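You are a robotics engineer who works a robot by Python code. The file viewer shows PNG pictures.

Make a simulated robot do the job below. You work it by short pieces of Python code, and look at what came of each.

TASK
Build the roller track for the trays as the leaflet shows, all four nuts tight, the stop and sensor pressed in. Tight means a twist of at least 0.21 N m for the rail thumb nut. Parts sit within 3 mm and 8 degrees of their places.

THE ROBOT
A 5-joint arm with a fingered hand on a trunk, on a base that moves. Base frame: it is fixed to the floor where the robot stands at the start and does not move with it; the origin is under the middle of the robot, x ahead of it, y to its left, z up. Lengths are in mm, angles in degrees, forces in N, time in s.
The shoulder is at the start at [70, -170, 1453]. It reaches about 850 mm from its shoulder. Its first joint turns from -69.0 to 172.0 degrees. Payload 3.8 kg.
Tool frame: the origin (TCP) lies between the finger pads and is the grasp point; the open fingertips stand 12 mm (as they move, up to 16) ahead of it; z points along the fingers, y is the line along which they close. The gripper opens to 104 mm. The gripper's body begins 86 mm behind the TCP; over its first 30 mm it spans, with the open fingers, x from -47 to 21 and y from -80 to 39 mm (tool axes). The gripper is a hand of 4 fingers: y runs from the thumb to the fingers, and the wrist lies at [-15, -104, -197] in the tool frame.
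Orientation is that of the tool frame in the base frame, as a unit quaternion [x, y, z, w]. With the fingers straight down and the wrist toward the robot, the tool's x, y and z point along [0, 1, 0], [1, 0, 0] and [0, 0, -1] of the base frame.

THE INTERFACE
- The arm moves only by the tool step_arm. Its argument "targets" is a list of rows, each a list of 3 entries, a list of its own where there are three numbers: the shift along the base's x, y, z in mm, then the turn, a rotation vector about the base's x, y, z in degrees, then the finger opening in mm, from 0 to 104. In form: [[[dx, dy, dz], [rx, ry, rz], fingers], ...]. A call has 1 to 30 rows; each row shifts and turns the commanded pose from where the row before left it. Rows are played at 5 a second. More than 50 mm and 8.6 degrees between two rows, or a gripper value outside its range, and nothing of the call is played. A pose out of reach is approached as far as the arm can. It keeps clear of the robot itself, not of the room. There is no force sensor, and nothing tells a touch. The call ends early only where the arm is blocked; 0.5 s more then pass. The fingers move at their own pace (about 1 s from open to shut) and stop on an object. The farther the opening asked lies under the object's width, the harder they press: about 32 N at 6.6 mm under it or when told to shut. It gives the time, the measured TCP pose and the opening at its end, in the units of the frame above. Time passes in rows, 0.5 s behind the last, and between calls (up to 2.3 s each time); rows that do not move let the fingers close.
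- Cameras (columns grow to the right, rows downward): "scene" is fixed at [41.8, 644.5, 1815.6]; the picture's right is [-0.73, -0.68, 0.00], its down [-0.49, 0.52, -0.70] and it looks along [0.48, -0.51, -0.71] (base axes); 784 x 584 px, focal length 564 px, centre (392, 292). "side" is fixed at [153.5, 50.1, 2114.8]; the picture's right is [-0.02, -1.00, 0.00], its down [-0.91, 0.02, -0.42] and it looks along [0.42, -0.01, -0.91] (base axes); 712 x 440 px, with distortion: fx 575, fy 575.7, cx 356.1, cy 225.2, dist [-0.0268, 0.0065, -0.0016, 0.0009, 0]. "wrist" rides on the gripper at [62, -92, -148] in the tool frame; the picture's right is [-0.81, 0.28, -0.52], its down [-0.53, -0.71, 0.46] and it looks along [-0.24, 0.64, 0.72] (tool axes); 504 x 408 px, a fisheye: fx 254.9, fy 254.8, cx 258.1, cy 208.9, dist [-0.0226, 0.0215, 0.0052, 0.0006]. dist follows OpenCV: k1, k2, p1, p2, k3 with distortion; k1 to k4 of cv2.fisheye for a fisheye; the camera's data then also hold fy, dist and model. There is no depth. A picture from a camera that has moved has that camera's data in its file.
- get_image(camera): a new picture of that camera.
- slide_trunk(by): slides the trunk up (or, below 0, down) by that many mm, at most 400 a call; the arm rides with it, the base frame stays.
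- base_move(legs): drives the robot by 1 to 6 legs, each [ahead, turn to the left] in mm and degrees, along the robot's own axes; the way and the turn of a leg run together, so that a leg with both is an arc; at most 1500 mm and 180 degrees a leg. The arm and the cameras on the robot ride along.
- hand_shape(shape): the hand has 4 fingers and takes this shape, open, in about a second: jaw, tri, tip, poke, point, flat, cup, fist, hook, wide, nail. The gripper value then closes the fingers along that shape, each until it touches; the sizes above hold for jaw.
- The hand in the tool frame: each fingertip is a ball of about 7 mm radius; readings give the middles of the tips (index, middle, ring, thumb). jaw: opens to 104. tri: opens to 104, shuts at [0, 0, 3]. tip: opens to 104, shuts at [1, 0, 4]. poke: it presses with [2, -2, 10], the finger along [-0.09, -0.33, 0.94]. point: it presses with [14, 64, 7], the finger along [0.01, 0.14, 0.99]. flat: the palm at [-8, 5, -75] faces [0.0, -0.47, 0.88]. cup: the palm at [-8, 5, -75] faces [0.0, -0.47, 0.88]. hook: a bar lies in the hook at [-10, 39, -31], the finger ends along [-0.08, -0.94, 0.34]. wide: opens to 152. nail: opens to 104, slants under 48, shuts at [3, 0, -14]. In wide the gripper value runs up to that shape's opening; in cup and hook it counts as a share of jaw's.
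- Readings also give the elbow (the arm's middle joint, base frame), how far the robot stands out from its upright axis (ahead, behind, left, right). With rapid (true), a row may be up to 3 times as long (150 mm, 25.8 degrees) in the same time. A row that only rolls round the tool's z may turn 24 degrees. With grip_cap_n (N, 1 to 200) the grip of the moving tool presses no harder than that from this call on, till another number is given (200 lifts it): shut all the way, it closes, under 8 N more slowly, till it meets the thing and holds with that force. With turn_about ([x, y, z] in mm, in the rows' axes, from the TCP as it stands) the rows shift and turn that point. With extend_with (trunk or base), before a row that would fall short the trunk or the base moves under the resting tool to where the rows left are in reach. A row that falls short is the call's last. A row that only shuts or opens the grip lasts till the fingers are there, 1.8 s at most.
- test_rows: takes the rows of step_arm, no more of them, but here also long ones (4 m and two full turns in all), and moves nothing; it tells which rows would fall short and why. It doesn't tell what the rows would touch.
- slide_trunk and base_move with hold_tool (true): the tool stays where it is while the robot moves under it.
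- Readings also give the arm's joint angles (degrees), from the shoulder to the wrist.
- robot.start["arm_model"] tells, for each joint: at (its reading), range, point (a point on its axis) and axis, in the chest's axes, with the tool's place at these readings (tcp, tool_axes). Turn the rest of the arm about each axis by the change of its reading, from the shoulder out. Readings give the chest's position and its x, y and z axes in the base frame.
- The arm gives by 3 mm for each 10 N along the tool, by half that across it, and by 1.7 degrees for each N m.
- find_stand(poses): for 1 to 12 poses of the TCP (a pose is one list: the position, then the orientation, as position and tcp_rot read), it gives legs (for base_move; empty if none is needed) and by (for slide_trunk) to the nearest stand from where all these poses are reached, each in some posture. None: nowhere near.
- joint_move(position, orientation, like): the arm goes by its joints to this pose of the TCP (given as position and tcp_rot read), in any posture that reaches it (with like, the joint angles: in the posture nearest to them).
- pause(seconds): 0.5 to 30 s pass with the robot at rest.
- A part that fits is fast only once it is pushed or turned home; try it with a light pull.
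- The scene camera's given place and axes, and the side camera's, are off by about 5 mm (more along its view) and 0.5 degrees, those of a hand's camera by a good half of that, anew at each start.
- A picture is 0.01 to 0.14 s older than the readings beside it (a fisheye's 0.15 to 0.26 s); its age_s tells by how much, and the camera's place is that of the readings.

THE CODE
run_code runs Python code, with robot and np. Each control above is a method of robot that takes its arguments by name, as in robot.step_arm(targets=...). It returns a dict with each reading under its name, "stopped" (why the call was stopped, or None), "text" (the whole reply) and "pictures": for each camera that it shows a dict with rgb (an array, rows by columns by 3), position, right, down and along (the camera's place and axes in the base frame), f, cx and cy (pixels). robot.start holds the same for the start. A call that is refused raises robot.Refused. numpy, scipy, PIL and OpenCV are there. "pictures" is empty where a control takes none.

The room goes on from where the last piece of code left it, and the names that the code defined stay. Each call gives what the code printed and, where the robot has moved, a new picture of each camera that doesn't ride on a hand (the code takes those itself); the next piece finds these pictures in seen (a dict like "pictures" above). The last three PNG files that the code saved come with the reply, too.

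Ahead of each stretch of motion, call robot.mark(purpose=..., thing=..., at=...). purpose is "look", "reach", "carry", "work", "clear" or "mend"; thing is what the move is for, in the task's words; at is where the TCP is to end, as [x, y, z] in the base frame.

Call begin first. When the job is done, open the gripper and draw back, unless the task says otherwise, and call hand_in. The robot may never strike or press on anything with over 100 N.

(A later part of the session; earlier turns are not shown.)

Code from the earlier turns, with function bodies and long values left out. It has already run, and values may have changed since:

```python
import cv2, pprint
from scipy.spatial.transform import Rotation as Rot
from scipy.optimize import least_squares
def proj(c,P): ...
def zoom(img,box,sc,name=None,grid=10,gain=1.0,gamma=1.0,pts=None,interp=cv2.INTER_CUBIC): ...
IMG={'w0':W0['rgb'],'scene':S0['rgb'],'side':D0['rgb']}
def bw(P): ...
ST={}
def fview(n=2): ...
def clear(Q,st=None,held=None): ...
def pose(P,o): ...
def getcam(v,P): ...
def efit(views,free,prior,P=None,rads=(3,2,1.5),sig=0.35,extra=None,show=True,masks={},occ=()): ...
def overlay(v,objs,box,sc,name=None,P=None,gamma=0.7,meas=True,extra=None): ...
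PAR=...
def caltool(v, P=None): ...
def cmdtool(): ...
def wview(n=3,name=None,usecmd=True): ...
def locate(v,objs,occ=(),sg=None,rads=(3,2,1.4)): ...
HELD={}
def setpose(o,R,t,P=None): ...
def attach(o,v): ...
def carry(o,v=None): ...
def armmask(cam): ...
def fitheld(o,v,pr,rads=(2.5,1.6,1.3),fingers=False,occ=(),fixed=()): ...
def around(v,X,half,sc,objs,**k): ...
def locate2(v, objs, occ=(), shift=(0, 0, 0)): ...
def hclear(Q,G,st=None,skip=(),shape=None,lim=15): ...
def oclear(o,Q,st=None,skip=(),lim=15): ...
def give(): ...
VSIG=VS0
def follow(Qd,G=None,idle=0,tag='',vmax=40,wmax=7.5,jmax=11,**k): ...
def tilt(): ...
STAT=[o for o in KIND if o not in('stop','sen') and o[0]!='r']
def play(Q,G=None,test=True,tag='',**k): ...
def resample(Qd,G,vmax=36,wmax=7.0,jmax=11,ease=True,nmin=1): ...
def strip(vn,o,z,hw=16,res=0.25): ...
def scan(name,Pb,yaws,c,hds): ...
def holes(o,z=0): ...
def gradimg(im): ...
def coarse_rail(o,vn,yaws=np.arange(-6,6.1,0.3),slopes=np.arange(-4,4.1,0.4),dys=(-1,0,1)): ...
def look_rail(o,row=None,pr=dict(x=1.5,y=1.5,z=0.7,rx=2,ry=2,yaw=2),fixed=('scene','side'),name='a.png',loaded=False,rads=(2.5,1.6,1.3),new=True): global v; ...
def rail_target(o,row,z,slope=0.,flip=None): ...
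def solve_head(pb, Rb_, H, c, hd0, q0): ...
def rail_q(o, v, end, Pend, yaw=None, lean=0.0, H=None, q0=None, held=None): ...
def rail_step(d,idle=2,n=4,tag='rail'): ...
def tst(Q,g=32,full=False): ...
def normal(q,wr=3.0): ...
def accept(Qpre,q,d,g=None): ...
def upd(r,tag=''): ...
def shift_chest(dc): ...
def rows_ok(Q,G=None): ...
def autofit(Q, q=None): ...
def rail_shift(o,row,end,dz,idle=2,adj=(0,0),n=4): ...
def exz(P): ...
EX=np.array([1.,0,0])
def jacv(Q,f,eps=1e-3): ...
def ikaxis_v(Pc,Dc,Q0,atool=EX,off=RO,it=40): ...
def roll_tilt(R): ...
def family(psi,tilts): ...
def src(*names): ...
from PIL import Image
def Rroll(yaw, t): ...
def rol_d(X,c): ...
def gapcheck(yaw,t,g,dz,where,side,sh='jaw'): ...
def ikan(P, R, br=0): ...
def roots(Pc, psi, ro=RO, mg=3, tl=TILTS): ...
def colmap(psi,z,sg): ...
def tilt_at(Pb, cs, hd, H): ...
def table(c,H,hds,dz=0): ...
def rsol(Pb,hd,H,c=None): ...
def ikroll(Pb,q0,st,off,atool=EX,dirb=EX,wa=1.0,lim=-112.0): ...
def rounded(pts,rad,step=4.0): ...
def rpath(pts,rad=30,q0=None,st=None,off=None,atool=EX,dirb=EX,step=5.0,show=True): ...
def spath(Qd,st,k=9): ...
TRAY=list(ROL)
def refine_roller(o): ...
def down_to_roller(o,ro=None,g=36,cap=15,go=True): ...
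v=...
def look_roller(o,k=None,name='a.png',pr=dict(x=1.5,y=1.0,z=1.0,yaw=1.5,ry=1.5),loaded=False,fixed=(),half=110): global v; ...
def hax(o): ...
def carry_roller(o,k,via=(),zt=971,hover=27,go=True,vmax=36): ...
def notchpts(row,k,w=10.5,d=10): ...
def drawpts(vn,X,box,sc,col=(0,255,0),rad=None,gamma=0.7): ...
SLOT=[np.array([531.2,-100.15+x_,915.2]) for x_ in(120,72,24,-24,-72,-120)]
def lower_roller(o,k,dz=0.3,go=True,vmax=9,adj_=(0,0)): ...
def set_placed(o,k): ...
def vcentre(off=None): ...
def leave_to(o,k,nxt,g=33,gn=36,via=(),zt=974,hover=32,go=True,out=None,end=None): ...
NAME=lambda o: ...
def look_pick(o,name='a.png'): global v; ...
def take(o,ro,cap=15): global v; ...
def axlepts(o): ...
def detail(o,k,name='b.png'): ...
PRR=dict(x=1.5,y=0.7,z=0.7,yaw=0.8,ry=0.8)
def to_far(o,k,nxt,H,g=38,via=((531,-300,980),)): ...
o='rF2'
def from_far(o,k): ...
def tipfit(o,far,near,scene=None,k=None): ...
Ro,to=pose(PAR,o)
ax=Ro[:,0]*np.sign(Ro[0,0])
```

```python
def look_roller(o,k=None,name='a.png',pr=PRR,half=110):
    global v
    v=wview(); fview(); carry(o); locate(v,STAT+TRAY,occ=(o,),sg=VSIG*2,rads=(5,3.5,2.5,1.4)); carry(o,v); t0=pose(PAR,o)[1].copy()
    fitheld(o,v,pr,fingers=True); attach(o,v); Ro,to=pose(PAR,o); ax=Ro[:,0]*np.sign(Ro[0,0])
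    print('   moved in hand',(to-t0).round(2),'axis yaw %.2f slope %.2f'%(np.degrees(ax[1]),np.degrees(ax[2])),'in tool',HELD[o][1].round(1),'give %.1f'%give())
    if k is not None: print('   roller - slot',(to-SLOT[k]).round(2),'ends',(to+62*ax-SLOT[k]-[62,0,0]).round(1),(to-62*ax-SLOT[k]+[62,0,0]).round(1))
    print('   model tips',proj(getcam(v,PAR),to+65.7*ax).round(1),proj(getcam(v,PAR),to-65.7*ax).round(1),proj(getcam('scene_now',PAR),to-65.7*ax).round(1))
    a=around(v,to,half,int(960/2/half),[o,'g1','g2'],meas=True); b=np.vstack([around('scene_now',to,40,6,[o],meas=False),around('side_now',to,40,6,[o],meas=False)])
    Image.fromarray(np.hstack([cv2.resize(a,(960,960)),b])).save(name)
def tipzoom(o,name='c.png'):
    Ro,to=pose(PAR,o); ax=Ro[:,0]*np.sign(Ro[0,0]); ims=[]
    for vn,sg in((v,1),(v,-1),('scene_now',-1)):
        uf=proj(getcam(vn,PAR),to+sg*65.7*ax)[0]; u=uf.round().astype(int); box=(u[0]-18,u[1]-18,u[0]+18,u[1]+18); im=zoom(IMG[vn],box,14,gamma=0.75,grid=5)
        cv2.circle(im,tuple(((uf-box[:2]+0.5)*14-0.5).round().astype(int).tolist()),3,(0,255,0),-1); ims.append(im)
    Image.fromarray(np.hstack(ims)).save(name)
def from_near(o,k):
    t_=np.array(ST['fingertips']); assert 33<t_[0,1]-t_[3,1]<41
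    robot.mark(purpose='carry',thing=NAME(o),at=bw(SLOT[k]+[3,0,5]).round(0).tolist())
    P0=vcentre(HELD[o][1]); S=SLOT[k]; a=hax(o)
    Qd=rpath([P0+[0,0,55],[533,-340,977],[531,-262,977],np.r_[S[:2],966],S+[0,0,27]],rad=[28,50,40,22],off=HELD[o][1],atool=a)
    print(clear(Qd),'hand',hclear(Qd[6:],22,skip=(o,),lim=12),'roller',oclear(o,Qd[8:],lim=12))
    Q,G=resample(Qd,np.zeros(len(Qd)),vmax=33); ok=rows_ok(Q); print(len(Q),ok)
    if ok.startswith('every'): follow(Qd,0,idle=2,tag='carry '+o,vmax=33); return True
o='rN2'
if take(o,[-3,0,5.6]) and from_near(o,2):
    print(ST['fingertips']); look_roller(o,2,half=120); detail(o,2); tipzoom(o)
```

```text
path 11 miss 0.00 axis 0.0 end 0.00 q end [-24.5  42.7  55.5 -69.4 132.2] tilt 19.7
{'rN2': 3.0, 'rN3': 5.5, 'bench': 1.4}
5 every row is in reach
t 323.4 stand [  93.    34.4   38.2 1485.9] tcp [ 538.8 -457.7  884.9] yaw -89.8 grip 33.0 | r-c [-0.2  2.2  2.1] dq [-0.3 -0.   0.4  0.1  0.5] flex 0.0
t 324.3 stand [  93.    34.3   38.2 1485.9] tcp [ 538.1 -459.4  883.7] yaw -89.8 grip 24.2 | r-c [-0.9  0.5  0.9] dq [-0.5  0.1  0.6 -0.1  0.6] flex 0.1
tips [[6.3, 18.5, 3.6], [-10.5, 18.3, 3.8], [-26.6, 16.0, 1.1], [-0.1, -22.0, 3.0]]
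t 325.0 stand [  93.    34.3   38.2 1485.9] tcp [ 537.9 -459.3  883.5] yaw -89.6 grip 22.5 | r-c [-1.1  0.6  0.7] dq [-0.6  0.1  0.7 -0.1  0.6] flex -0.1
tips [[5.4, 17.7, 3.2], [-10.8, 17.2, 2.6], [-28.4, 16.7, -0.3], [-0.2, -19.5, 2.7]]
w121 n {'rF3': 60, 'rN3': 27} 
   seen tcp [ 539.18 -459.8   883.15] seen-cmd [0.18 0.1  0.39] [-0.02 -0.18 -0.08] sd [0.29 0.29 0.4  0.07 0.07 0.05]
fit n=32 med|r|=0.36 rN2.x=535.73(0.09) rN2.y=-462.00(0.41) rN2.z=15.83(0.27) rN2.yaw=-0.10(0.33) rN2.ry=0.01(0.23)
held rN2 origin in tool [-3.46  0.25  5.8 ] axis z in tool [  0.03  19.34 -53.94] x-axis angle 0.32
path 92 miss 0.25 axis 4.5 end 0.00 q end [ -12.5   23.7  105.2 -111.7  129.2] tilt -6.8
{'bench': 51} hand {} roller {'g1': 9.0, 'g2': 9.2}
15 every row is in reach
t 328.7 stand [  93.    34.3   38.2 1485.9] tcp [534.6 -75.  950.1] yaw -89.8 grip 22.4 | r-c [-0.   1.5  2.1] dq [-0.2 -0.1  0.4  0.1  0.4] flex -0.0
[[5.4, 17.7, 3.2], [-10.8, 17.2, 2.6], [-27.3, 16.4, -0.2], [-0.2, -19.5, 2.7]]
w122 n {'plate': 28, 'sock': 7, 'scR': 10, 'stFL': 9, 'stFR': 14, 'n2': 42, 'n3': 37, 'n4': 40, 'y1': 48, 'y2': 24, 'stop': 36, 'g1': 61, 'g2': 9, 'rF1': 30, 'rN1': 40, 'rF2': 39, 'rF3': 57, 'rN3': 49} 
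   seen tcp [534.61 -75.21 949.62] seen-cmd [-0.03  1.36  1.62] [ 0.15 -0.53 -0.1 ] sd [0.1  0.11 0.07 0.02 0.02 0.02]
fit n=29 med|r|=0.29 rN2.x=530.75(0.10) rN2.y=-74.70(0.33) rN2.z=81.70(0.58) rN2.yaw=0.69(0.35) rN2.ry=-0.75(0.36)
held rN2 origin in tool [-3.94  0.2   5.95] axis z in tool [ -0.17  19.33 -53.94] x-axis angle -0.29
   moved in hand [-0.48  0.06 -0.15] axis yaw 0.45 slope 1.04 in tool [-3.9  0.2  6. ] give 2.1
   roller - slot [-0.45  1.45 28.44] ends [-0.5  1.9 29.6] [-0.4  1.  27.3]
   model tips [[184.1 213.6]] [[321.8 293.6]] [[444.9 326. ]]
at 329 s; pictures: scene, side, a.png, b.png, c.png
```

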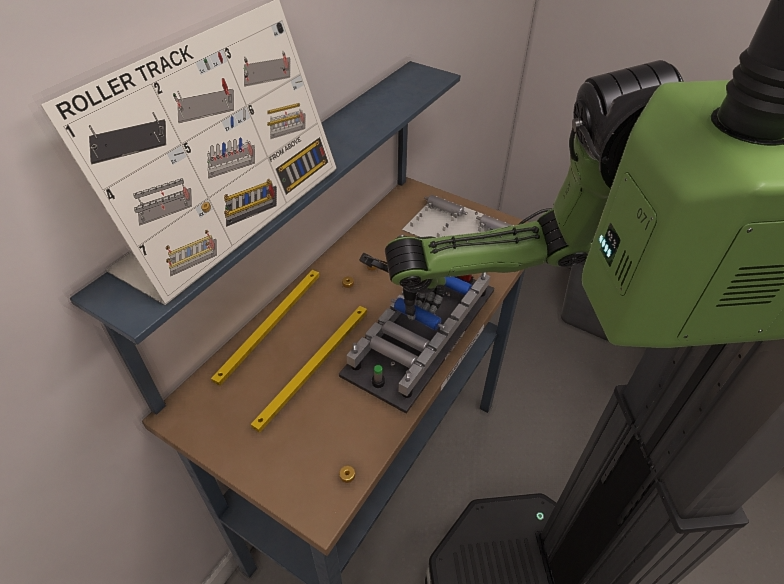

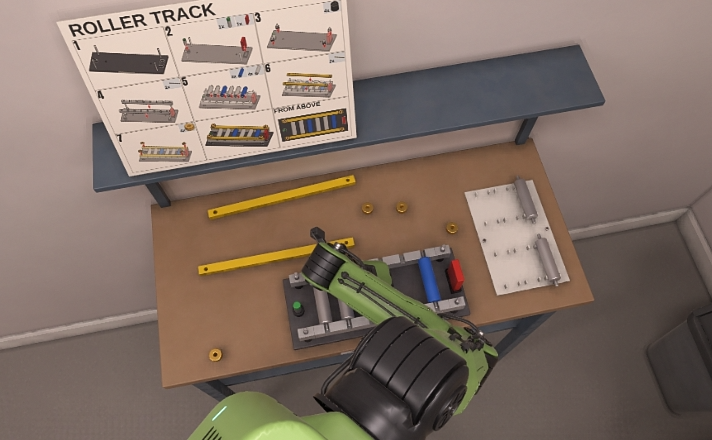

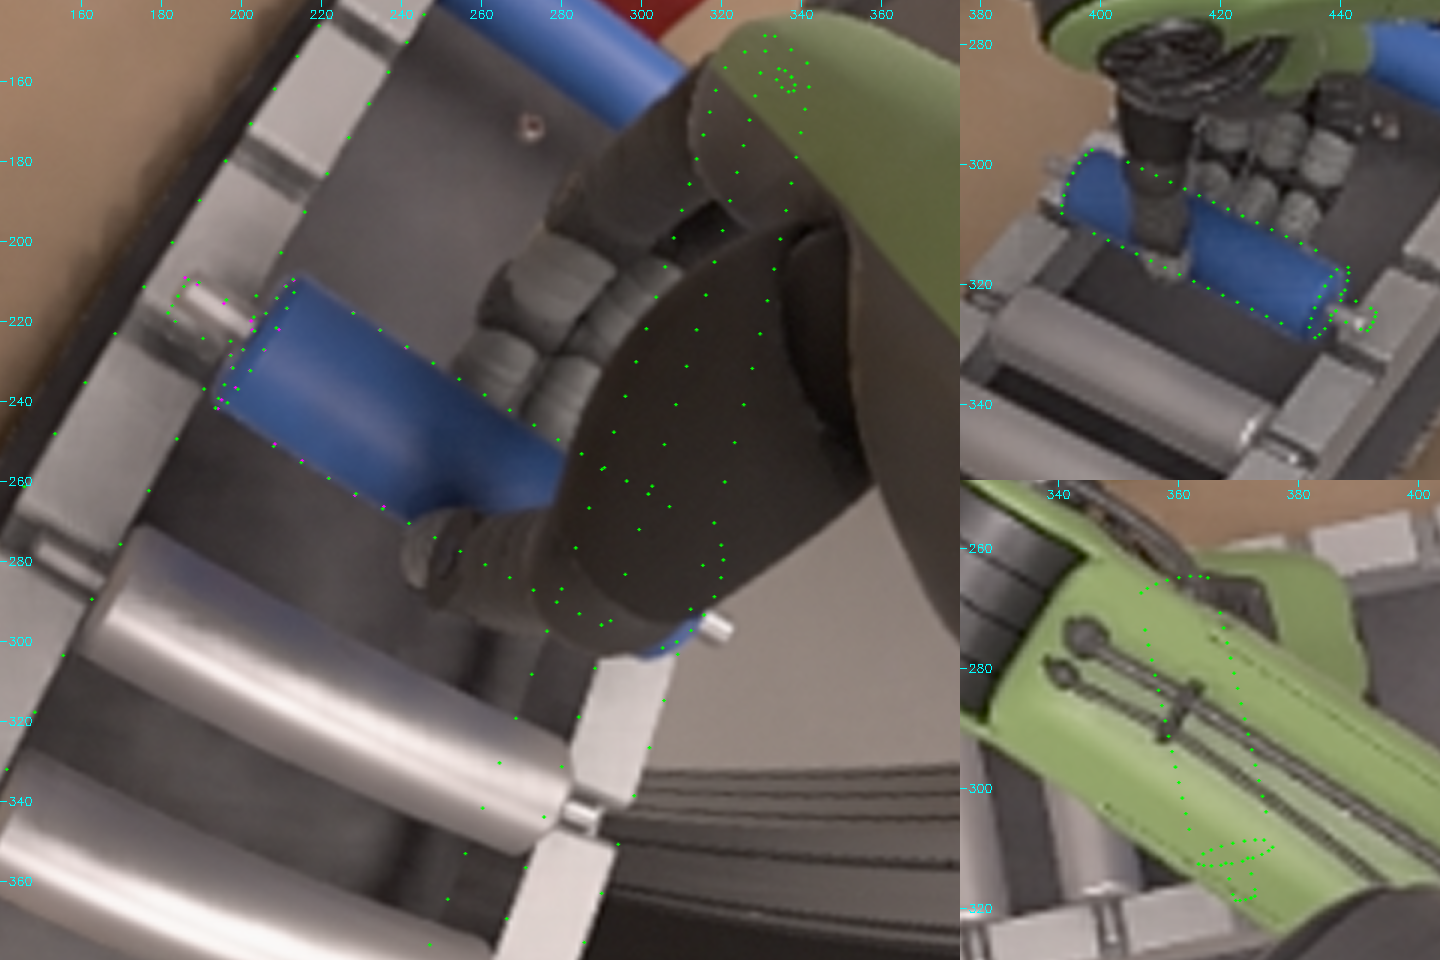

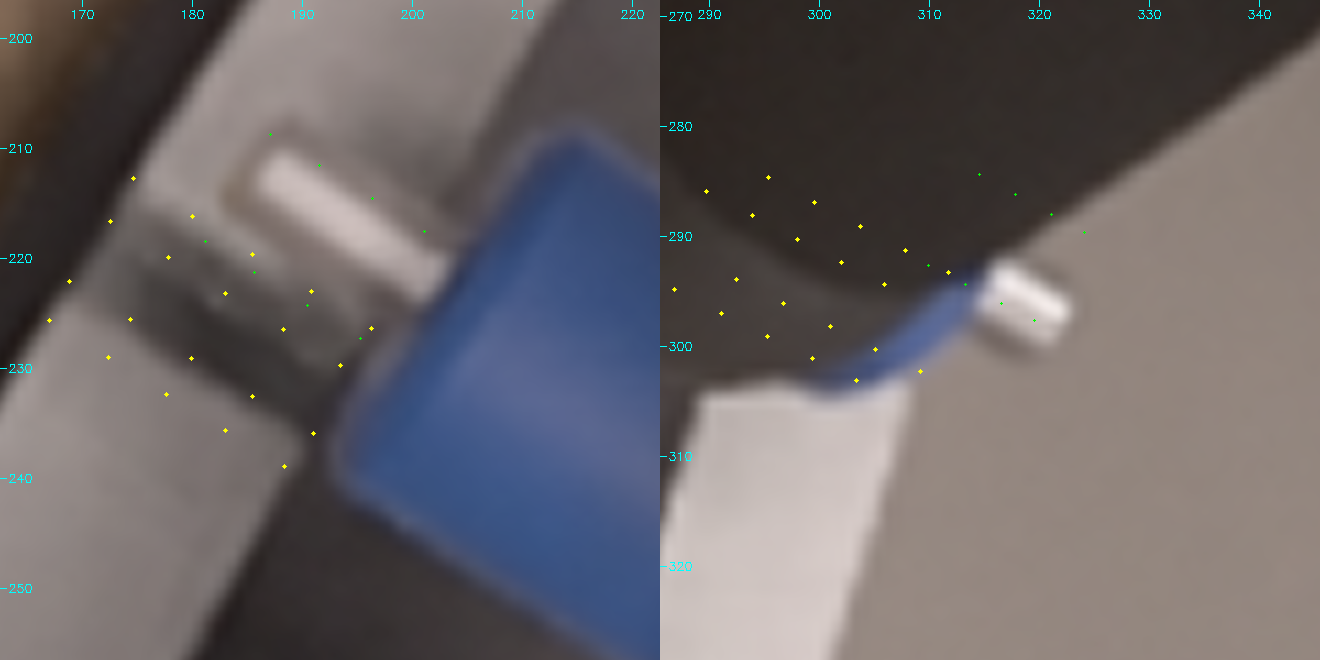

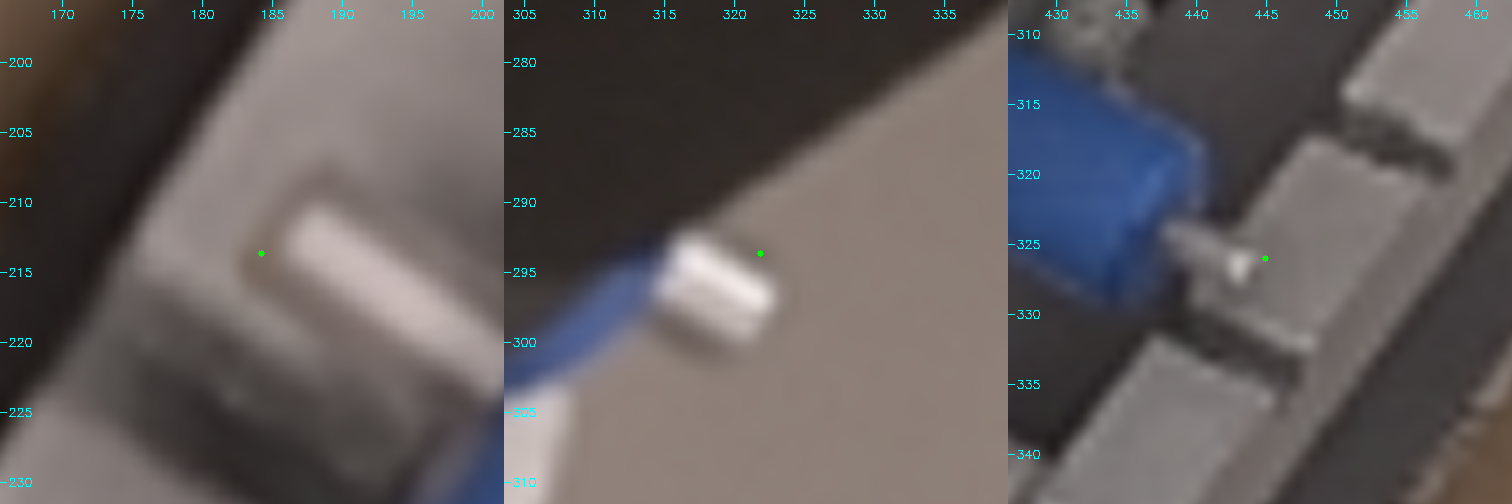

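```python
tipfit(o,(184.3,212.5),(321.0,297.9),(443.4,326.7),2)
if lower_roller(o,2,dz=0.8) is True:
    print(ST['fingertips']); look_roller(o,2,half=96); detail(o,2)
```

```text
res [ 0.1 -0.2  0.1 -0.3  0.2 -1.1  0.6 -0.5  0.5  0.3]
held rN2 origin in tool [-3.57 -0.87  6.69] axis z in tool [  1.04  -6.88 -56.88] x-axis angle 2.50
   yaw -2.2 slope -0.3 ends [-0.1  0.2 27.5] [-0.   5.  28.2]
path 28 miss 0.00 axis 0.0 end 0.00 q end [ -13.6   23.1  101.  -104.5  128.3] tilt -8.5
{}
5 every row is in reach
t 330.0 stand [  93.    34.3   38.2 1485.9] tcp [533.  -78.4 929.7] yaw -87.9 grip 23.3 | r-c [-1.9  0.8  8.8] dq [-0.3  0.2  1.4 -0.7  0.5] flex 1.8
[[7.1, 17.2, 4.0], [-10.8, 17.2, 2.6], [-27.2, 15.4, -0.3], [-0.3, -20.3, 1.8]]
w123 n {'plate': 20, 'scR': 4, 'stFL': 6, 'stFR': 13, 'stNR': 3, 'n2': 14, 'n3': 16, 'n4': 24, 'y1': 20, 'y2': 11, 'stop': 30, 'g1': 57, 'g2': 13, 'rF1': 28, 'rN1': 32, 'rF2': 37, 'rF3': 55, 'rN3': 60} 
   seen tcp [534.53 -77.37 927.17] seen-cmd [-0.28  1.86  6.27] [-0.67  0.54  0.02] sd [0.14 0.11 0.08 0.02 0.03 0.02]
fit n=17 med|r|=0.23 rN2.x=530.80(0.12) rN2.y=-74.88(0.52) rN2.z=58.49(0.64) rN2.yaw=0.21(0.45) rN2.ry=1.42(0.51)
held rN2 origin in tool [-3.64 -1.69  7.03] axis z in tool [  1.4   -6.86 -56.87] x-axis angle 2.15
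   moved in hand [-0.09  0.85 -0.23] axis yaw 0.22 slope -1.42 in tool [-3.6 -1.7  7. ] give 8.8
   roller - slot [-0.4   1.27  5.23] ends [-0.4  1.5  3.7] [-0.4  1.   6.8]
   model tips [[183.3 214.2]] [[321.1 298.2]] [[444.1 332.4]]
at 330 s; pictures: scene, side, a.png, b.png
```

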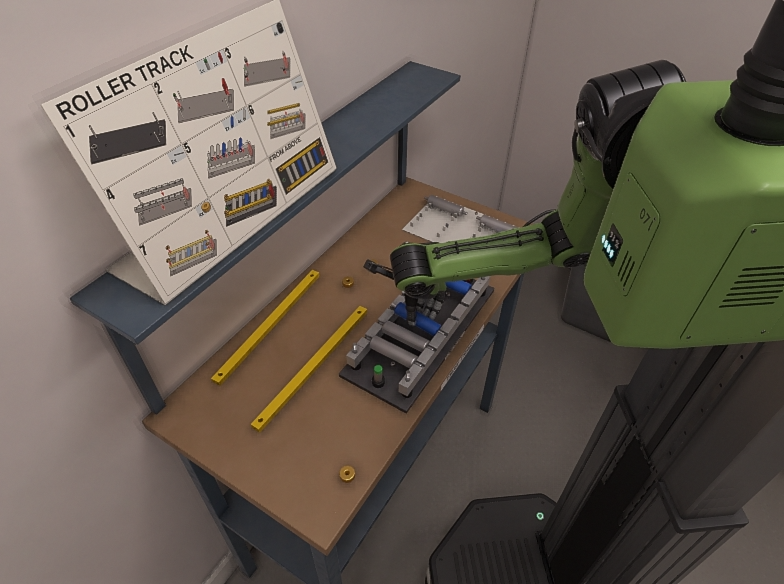

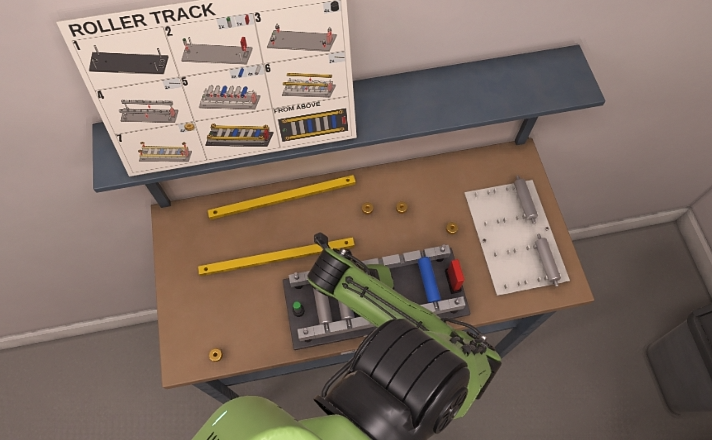

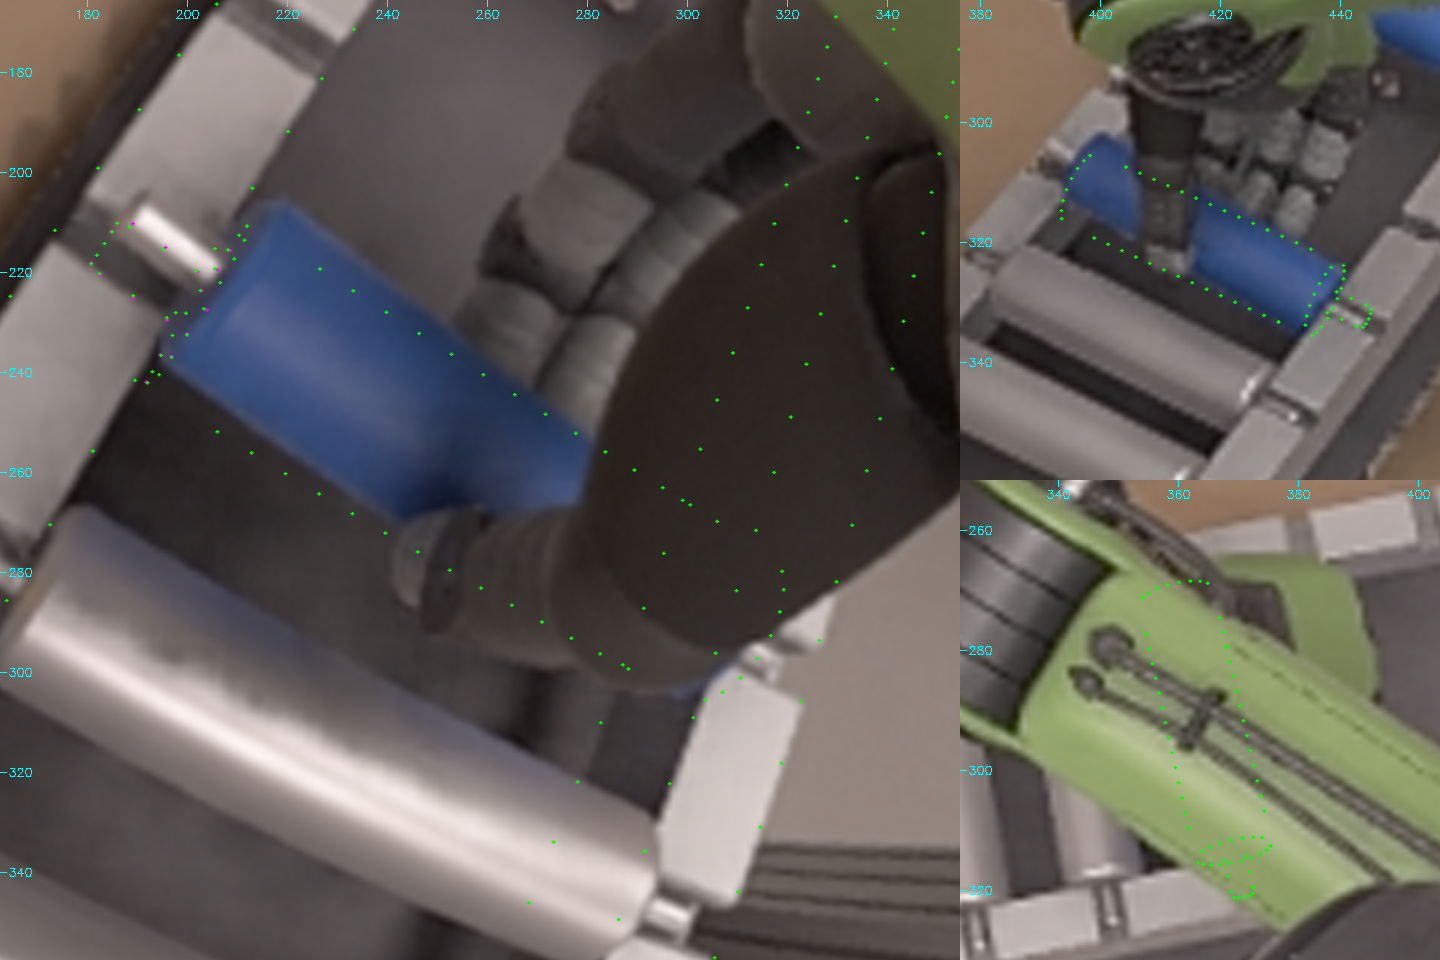

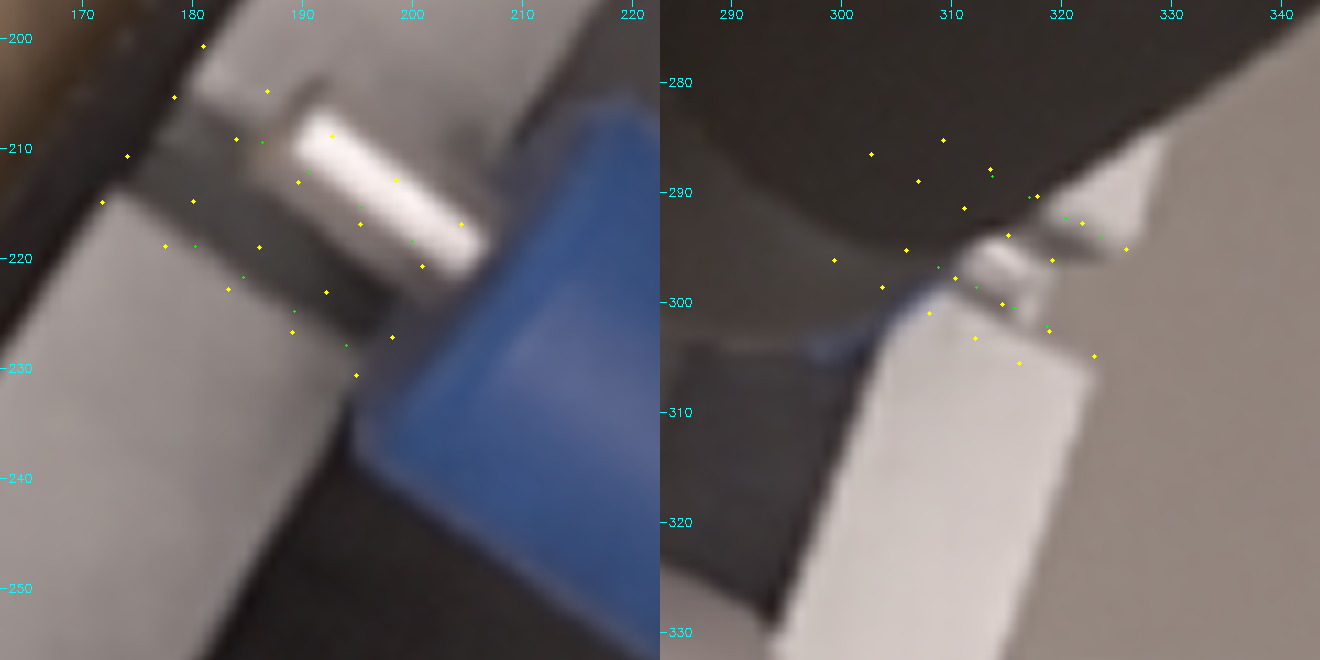

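```python
print(give(),tilt())
locate2(v,STAT+TRAY,occ=(o,)); locate(v,STAT+TRAY,occ=(o,),sg=VSIG*4,rads=(3,2,1.4))
overlay(v,STAT+TRAY,(0,0,504,408),2,name='a.png',meas=False)
Image.fromarray(np.hstack([zoom(IMG['scene_now'],(380,288,416,324),18,gamma=0.7,grid=5),zoom(IMG['scene_now'],(420,314,456,350),18,gamma=0.7,grid=5)])).save('b.png')
Image.fromarray(zoom(IMG[v],(170,192,230,252),16,gamma=0.6,grid=5)).save('c.png')
```

```text
8.800308424503669 1.7604110444758188
w123 n {'plate': 25, 'scR': 3, 'stFL': 8, 'stFR': 12, 'n2': 37, 'n3': 27, 'n4': 28, 'y1': 51, 'y2': 24, 'stop': 16, 'g1': 54, 'rF1': 16, 'rN1': 26, 'rF2': 38, 'rF3': 60, 'rN3': 59} 
   seen tcp [534.52 -77.24 932.07] seen-cmd [-0.29  1.99 11.17] [-0.18 -0.54 -0.07] sd [0.1  0.18 0.16 0.03 0.03 0.03]
w123 n {'plate': 26, 'scR': 3, 'stFL': 6, 'stFR': 12, 'stNR': 5, 'n2': 37, 'n3': 29, 'n4': 26, 'y1': 49, 'y2': 24, 'stop': 21, 'g1': 57, 'g2': 12, 'rF1': 28, 'rN1': 31, 'rF2': 38, 'rF3': 61, 'rN3': 60} 
   seen tcp [534.63 -77.19 929.19] seen-cmd [-0.18  2.04  8.29] [-0.47 -0.98 -0.13] sd [0.09 0.1  0.08 0.02 0.02 0.02]
at 330 s; pictures: a.png, b.png, c.png
```

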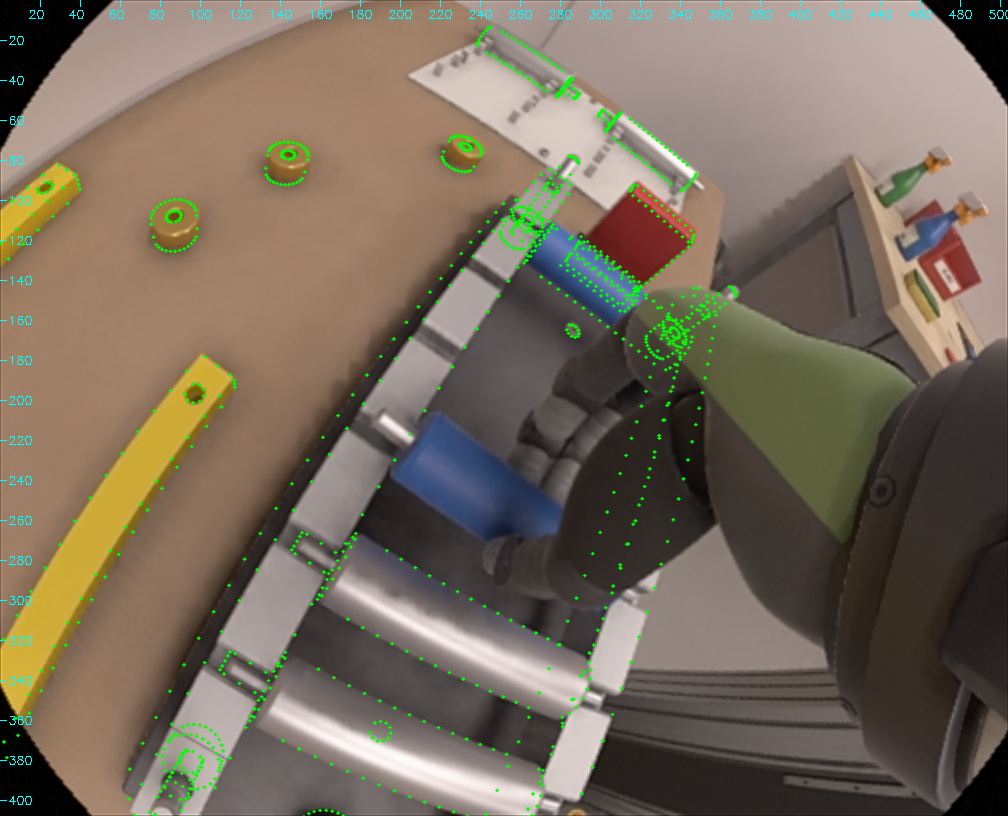

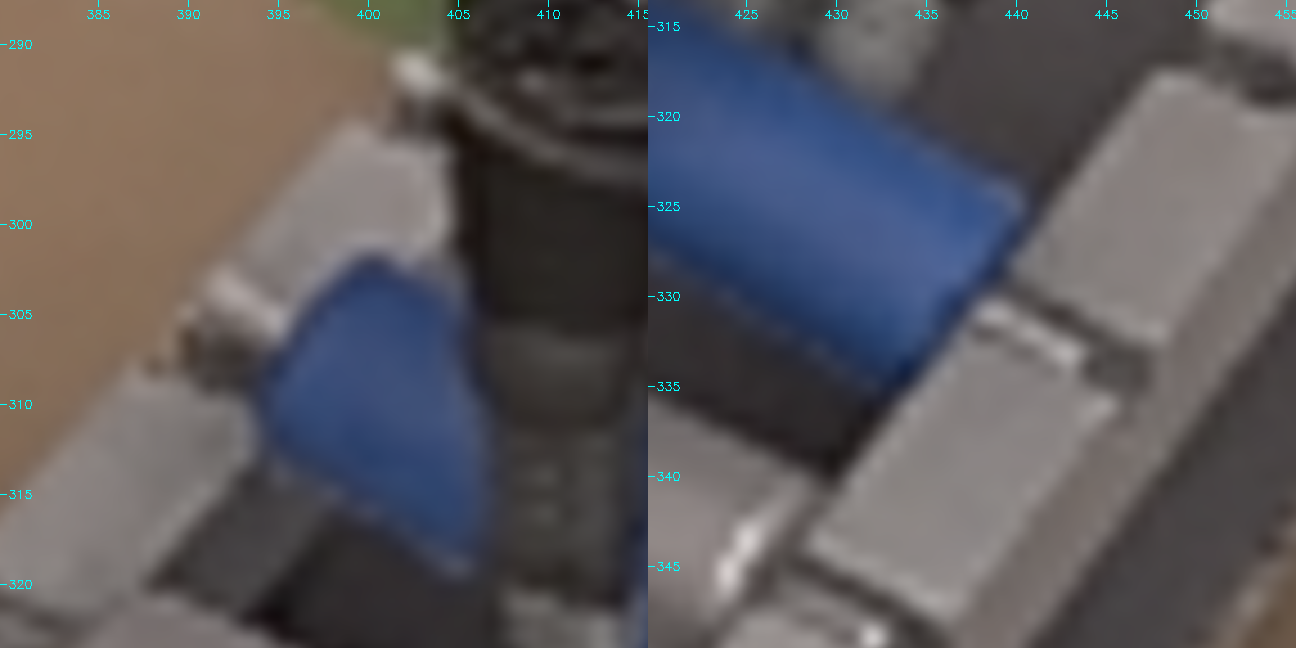

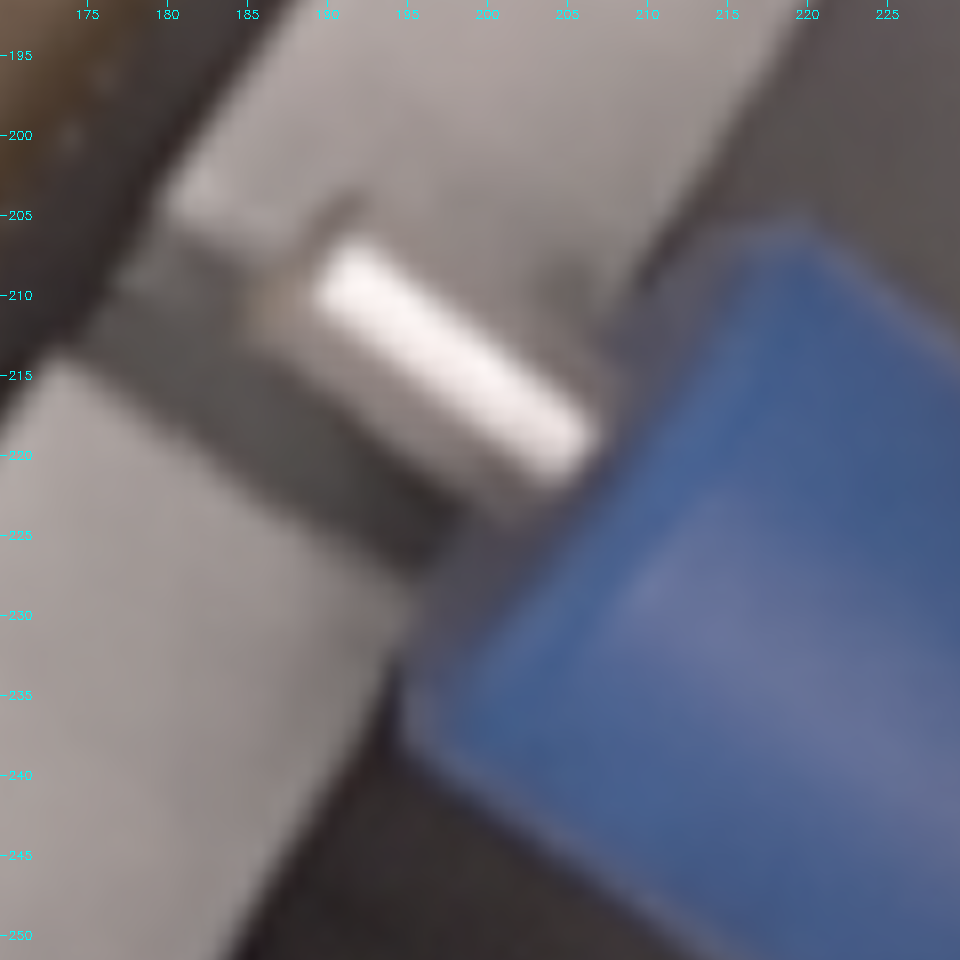

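```python
def tri2(obs):
    r=least_squares(lambda x:np.concatenate([(proj(getcam(vn,PAR),x)[0]-u)/sg for vn,u,sg in obs]),SLOT[2]); return r.x,r.fun.round(1)
F_,rf=tri2([(v,np.array([188.0,209.0]),0.4),('scene_now',np.array([391.3,303.8]),0.6)])
N_,rn=tri2([(v,np.array([317.2,299.0]),0.4),('scene_now',np.array([443.3,333.7]),0.6)])
print(F_-SLOT[2],rf,N_-SLOT[2],rn,np.linalg.norm(F_-N_))
a=(F_-N_)/np.linalg.norm(F_-N_); print('slope',np.degrees(a[2]),'yaw',np.degrees(a[1]))
e=(F_+N_)/2+50*a; dn=np.array([a[2],0,-a[0]]); print('far rim low point',e+13.9*dn,'rail inner face n',PAR['g1.x']-10.3,'top 920.1')
e=(F_+N_)/2-50*a; print('near rim',e+13.9*dn,e-5*dn,'near inner face',PAR['g2.x']+10.3)
p,R=caltool(v); print('in tool',((F_+N_)/2-p)@R,a@R)
```

```text
[64.59  0.62 16.95] [ 0.1 -0.  -0.5  0.3] [-64.98   2.14   3.04] [ 0.  -0.  -0.1  0.1] 130.3245523871992
slope 6.116922540487905 yaw -0.6676936798519043
far rim low point [582.2  -75.36 916.72] rail inner face n 582.6998095751534 top 920.1
near rim [482.77 -74.19 906.04] [480.76 -74.19 924.83] near inner face 479.70622019242614
in tool [-3.64 -1.98  4.21] [ 1.    0.04 -0.09]
at 330 s; pictures: none, as the robot has not moved
```

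```python
sv={k:PAR[k] for k in PAR if k[:3] in('rN1','rF2','rF1')}
ks=[o_+'.'+k for o_ in('rN1','rF2','rF1') for k in('x','z')]
efit({v:['rN1','rF2','rF1'],'scene_now':['rN1','rF2']},ks,{k:2 for k in ks},rads=(2.5,1.6,1.3),masks={'scene_now':armmask('scene')},show=2); print([round(PAR[o_+'.z']+PAR['zb'],1) for o_ in('rN1','rF2','rF1')])
t=(F_+N_)/2; y_=np.cross([0,0,1.],a); y_/=np.linalg.norm(y_); setpose(o,np.c_[a,y_,np.cross(a,y_)],t); a_before=hax(o).copy(); attach(o,v)
robot.mark(purpose='mend',thing='blue roller',at=bw(SLOT[2]+[2,-1,6]).round(0).tolist())
P0=vcentre(HELD[o][1]); d0=cmdtool()[1]@EX
Qd=rpath([P0+[-0.3,0,4.5],P0+[-1.8,0,7.0]],rad=1,off=HELD[o][1],atool=EX,dirb=d0,step=1); Q,G=resample(Qd,np.zeros(len(Qd)),vmax=3.5); print(len(Q),rows_ok(Q))
follow(Qd,0,idle=1,tag='ease',vmax=3.5); print(ST['fingertips'])
look_roller(o,2,half=96,pr=dict(x=1.5,y=0.7,z=1,yaw=1,ry=2)); tipzoom(o)
Image.fromarray(zoom(IMG[v],(170,192,230,252),16,gamma=0.6,grid=5)).save('b.png')
```

```text
fit n=252 med|r|=0.22 rN1.x=532.71(0.08) rN1.z=53.55(0.20) rF2.x=531.48(0.09) rF2.z=53.17(0.16) rF1.x=530.78(0.12) rF1.z=54.82(0.13)
[915.5, 915.1, 916.8]
held rN2 origin in tool [-3.64 -1.98  4.21] axis z in tool [ -4.58  -8.21 -56.53] x-axis angle 2.05
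path 8 miss 0.00 axis 0.0 end 0.00 q end [ -13.9   23.3  102.7 -106.   128.4] tilt -8.2
4 every row is in reach
t 331.1 stand [  93.    34.4   38.2 1485.9] tcp [532.2 -78.  929.5] yaw -87.8 grip 22.3 | r-c [-0.8  1.2  1.6] dq [-0.3 -0.   0.6  0.1  0.4] flex -0.1
[[5.3, 17.0, 4.0], [-11.8, 17.6, 3.9], [-26.9, 14.8, -1.6], [-0.4, -20.5, 2.7]]
w124 n {'plate': 29, 'scR': 4, 'stFL': 7, 'stFR': 11, 'stNR': 5, 'n2': 36, 'n3': 30, 'n4': 25, 'y1': 50, 'y2': 24, 'stop': 23, 'g1': 59, 'g2': 13, 'rF1': 32, 'rN1': 33, 'rF2': 38, 'rF3': 60, 'rN3': 56} 
   seen tcp [534.05 -76.5  930.23] seen-cmd [1.04 2.71 2.31] [-0.2  -0.76 -0.12] sd [0.09 0.09 0.07 0.02 0.02 0.02]
fit n=25 med|r|=0.19 rN2.x=531.03(0.16) rN2.y=-73.99(0.33) rN2.z=64.56(0.76) rN2.yaw=0.30(0.34) rN2.ry=-9.39(0.63)
held rN2 origin in tool [-3.02 -2.09  3.99] axis z in tool [ -8.02  -8.28 -56.13] x-axis angle 0.60
   moved in hand [0.61 0.1  0.25] axis yaw 0.31 slope 9.35 in tool [-3.  -2.1  4. ] give 1.6
   roller - slot [-0.17  2.16 11.3 ] ends [-1.   2.5 21.4] [0.7 1.8 1.2]
   model tips [[187.7 207.5]] [[314.3 298.1]] [[443.3 334.4]]
at 331 s; pictures: scene, side, a.png, c.png, b.png
```

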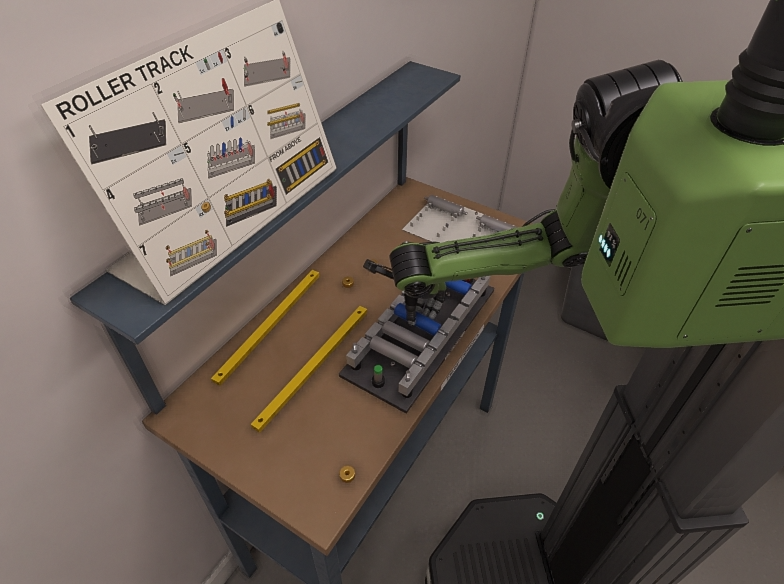

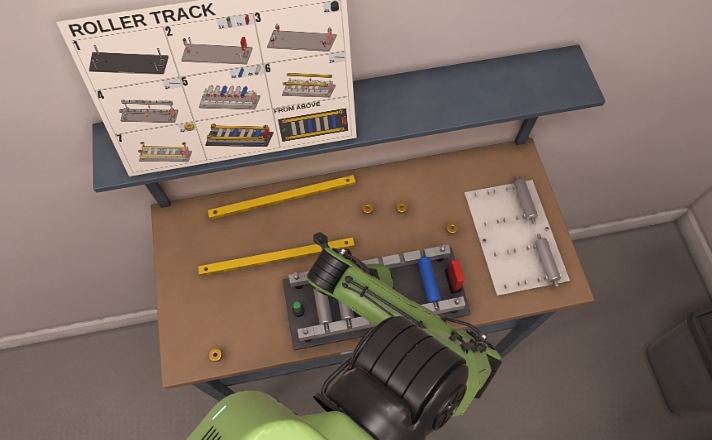

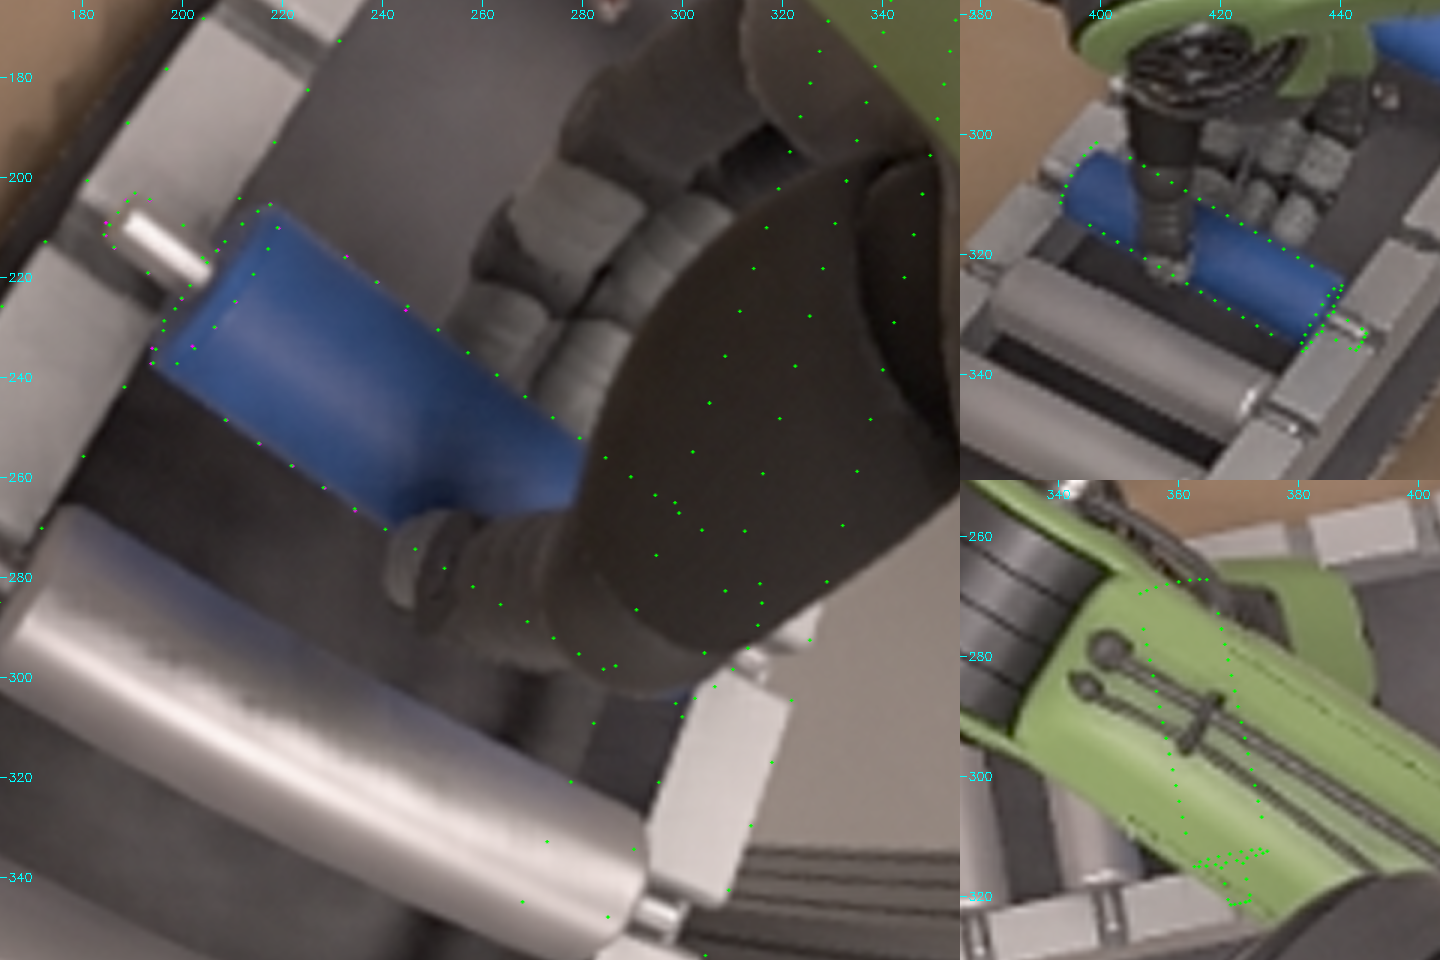

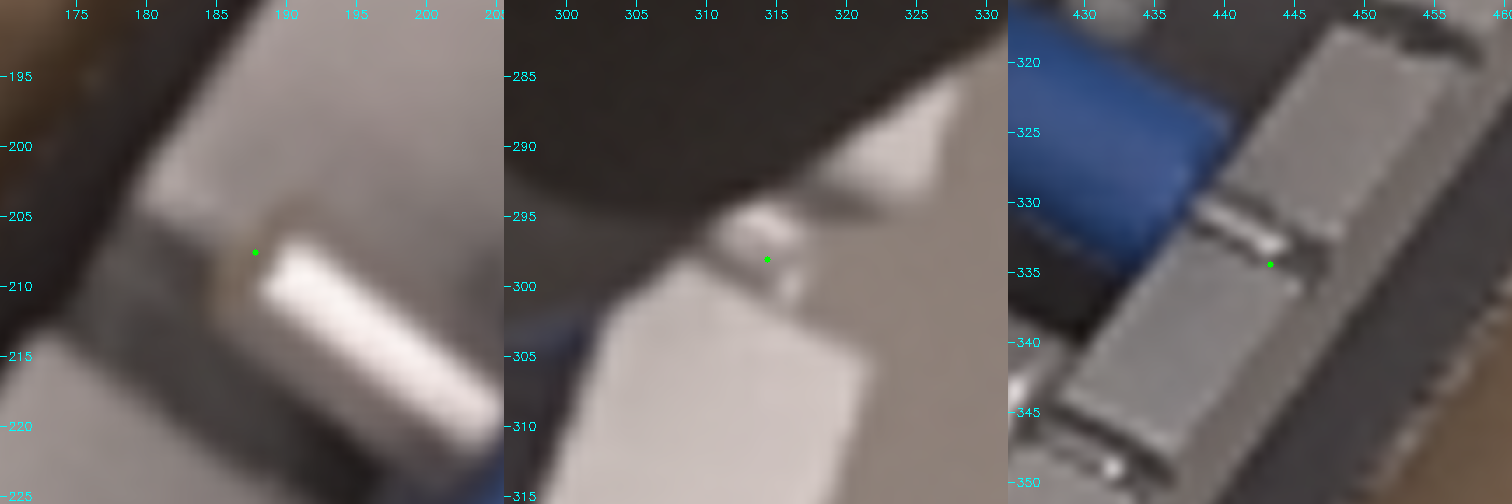

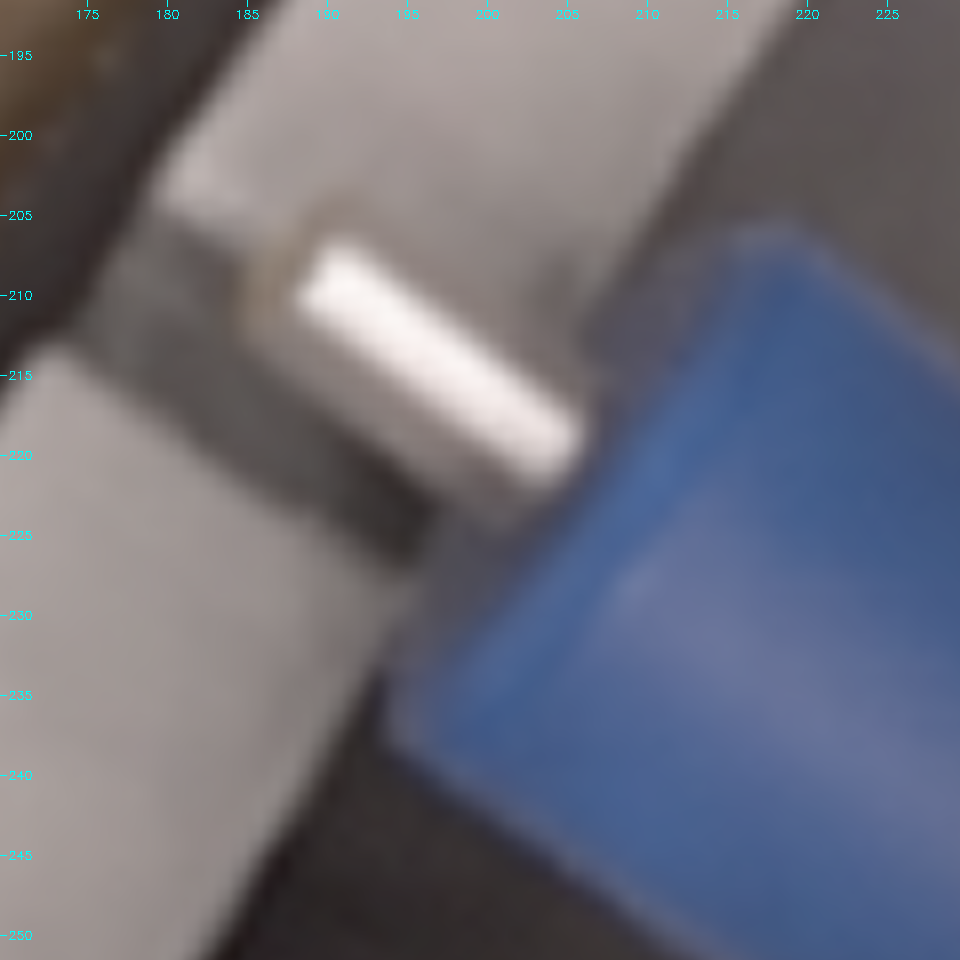

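```python
def pitch_dir(deg): return Rot.from_rotvec([0,np.radians(deg),0]).as_matrix()@(cmdtool()[1]@EX)
P0=vcentre(HELD[o][1]); d0=cmdtool()[1]@EX
Q1=rpath([P0+[-1.7,-0.5,0.5]],off=HELD[o][1],atool=EX,dirb=d0,step=0.6)
Q2=rpath([P0+[-1.7,-0.7,-3.5]],q0=Q1[-1],off=HELD[o][1],atool=EX,dirb=pitch_dir(3.0),step=0.7)
Q=np.vstack([Q1[-1],Q1[-1],Q2[2],Q2[-1],Q2[-1]]); print(rows_ok(Q)); play(Q,0,tag='ease in'); print(ST['fingertips'])
look_roller(o,2,half=96,pr=dict(x=1.5,y=0.7,z=1,yaw=1,ry=2)); tipzoom(o)
Image.fromarray(zoom(IMG[v],(170,192,230,252),16,gamma=0.6,grid=5)).save('b.png')
```

```text
path 4 miss 0.00 axis 0.0 end 0.00 q end [ -14.2   23.3  103.  -106.1  128.5] tilt -8.2
path 6 miss 0.00 axis 0.0 end 0.00 q end [ -12.    22.8  100.1 -108.   126.2] tilt -6.9
every row is in reach
t 332.5 stand [  93.    34.4   38.2 1485.9] tcp [531.6 -79.  925.9] yaw -88.3 grip 22.5 | r-c [0.1 0.8 1.6] dq [-0.1  0.   0.5 -0.2  0.3] flex -0.3
[[5.3, 17.0, 4.0], [-11.3, 16.9, 2.8], [-27.1, 15.5, -0.1], [-0.4, -20.5, 2.7]]
w125 n {'plate': 30, 'scR': 6, 'stFL': 5, 'stFR': 15, 'n2': 39, 'n3': 37, 'n4': 33, 'y1': 46, 'y2': 11, 'stop': 34, 'g1': 61, 'g2': 11, 'rF1': 22, 'rN1': 29, 'rF2': 41, 'rF3': 61, 'rN3': 41} 
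   seen tcp [532.87 -77.01 926.75] seen-cmd [1.38 2.81 2.44] [ 0.21 -0.5  -0.09] sd [0.1  0.1  0.07 0.02 0.02 0.02]
fit n=30 med|r|=0.09 rN2.x=529.96(0.14) rN2.y=-74.42(0.33) rN2.z=60.96(0.79) rN2.yaw=0.30(0.30) rN2.ry=-3.94(0.51)
held rN2 origin in tool [-2.68 -2.19  4.24] axis z in tool [ -5.8   -8.23 -56.41] x-axis angle 1.02
   moved in hand [ 0.32  0.14 -0.25] axis yaw 0.34 slope 3.93 in tool [-2.7 -2.2  4.2] give 1.6
   roller - slot [-1.24  1.73  7.7 ] ends [-1.4  2.1 11.9] [-1.1  1.4  3.4]
   model tips [[186.  208.5]] [[315.9 298.1]] [[444.2 333.8]]
at 332 s; pictures: scene, side, a.png, c.png, b.png
```

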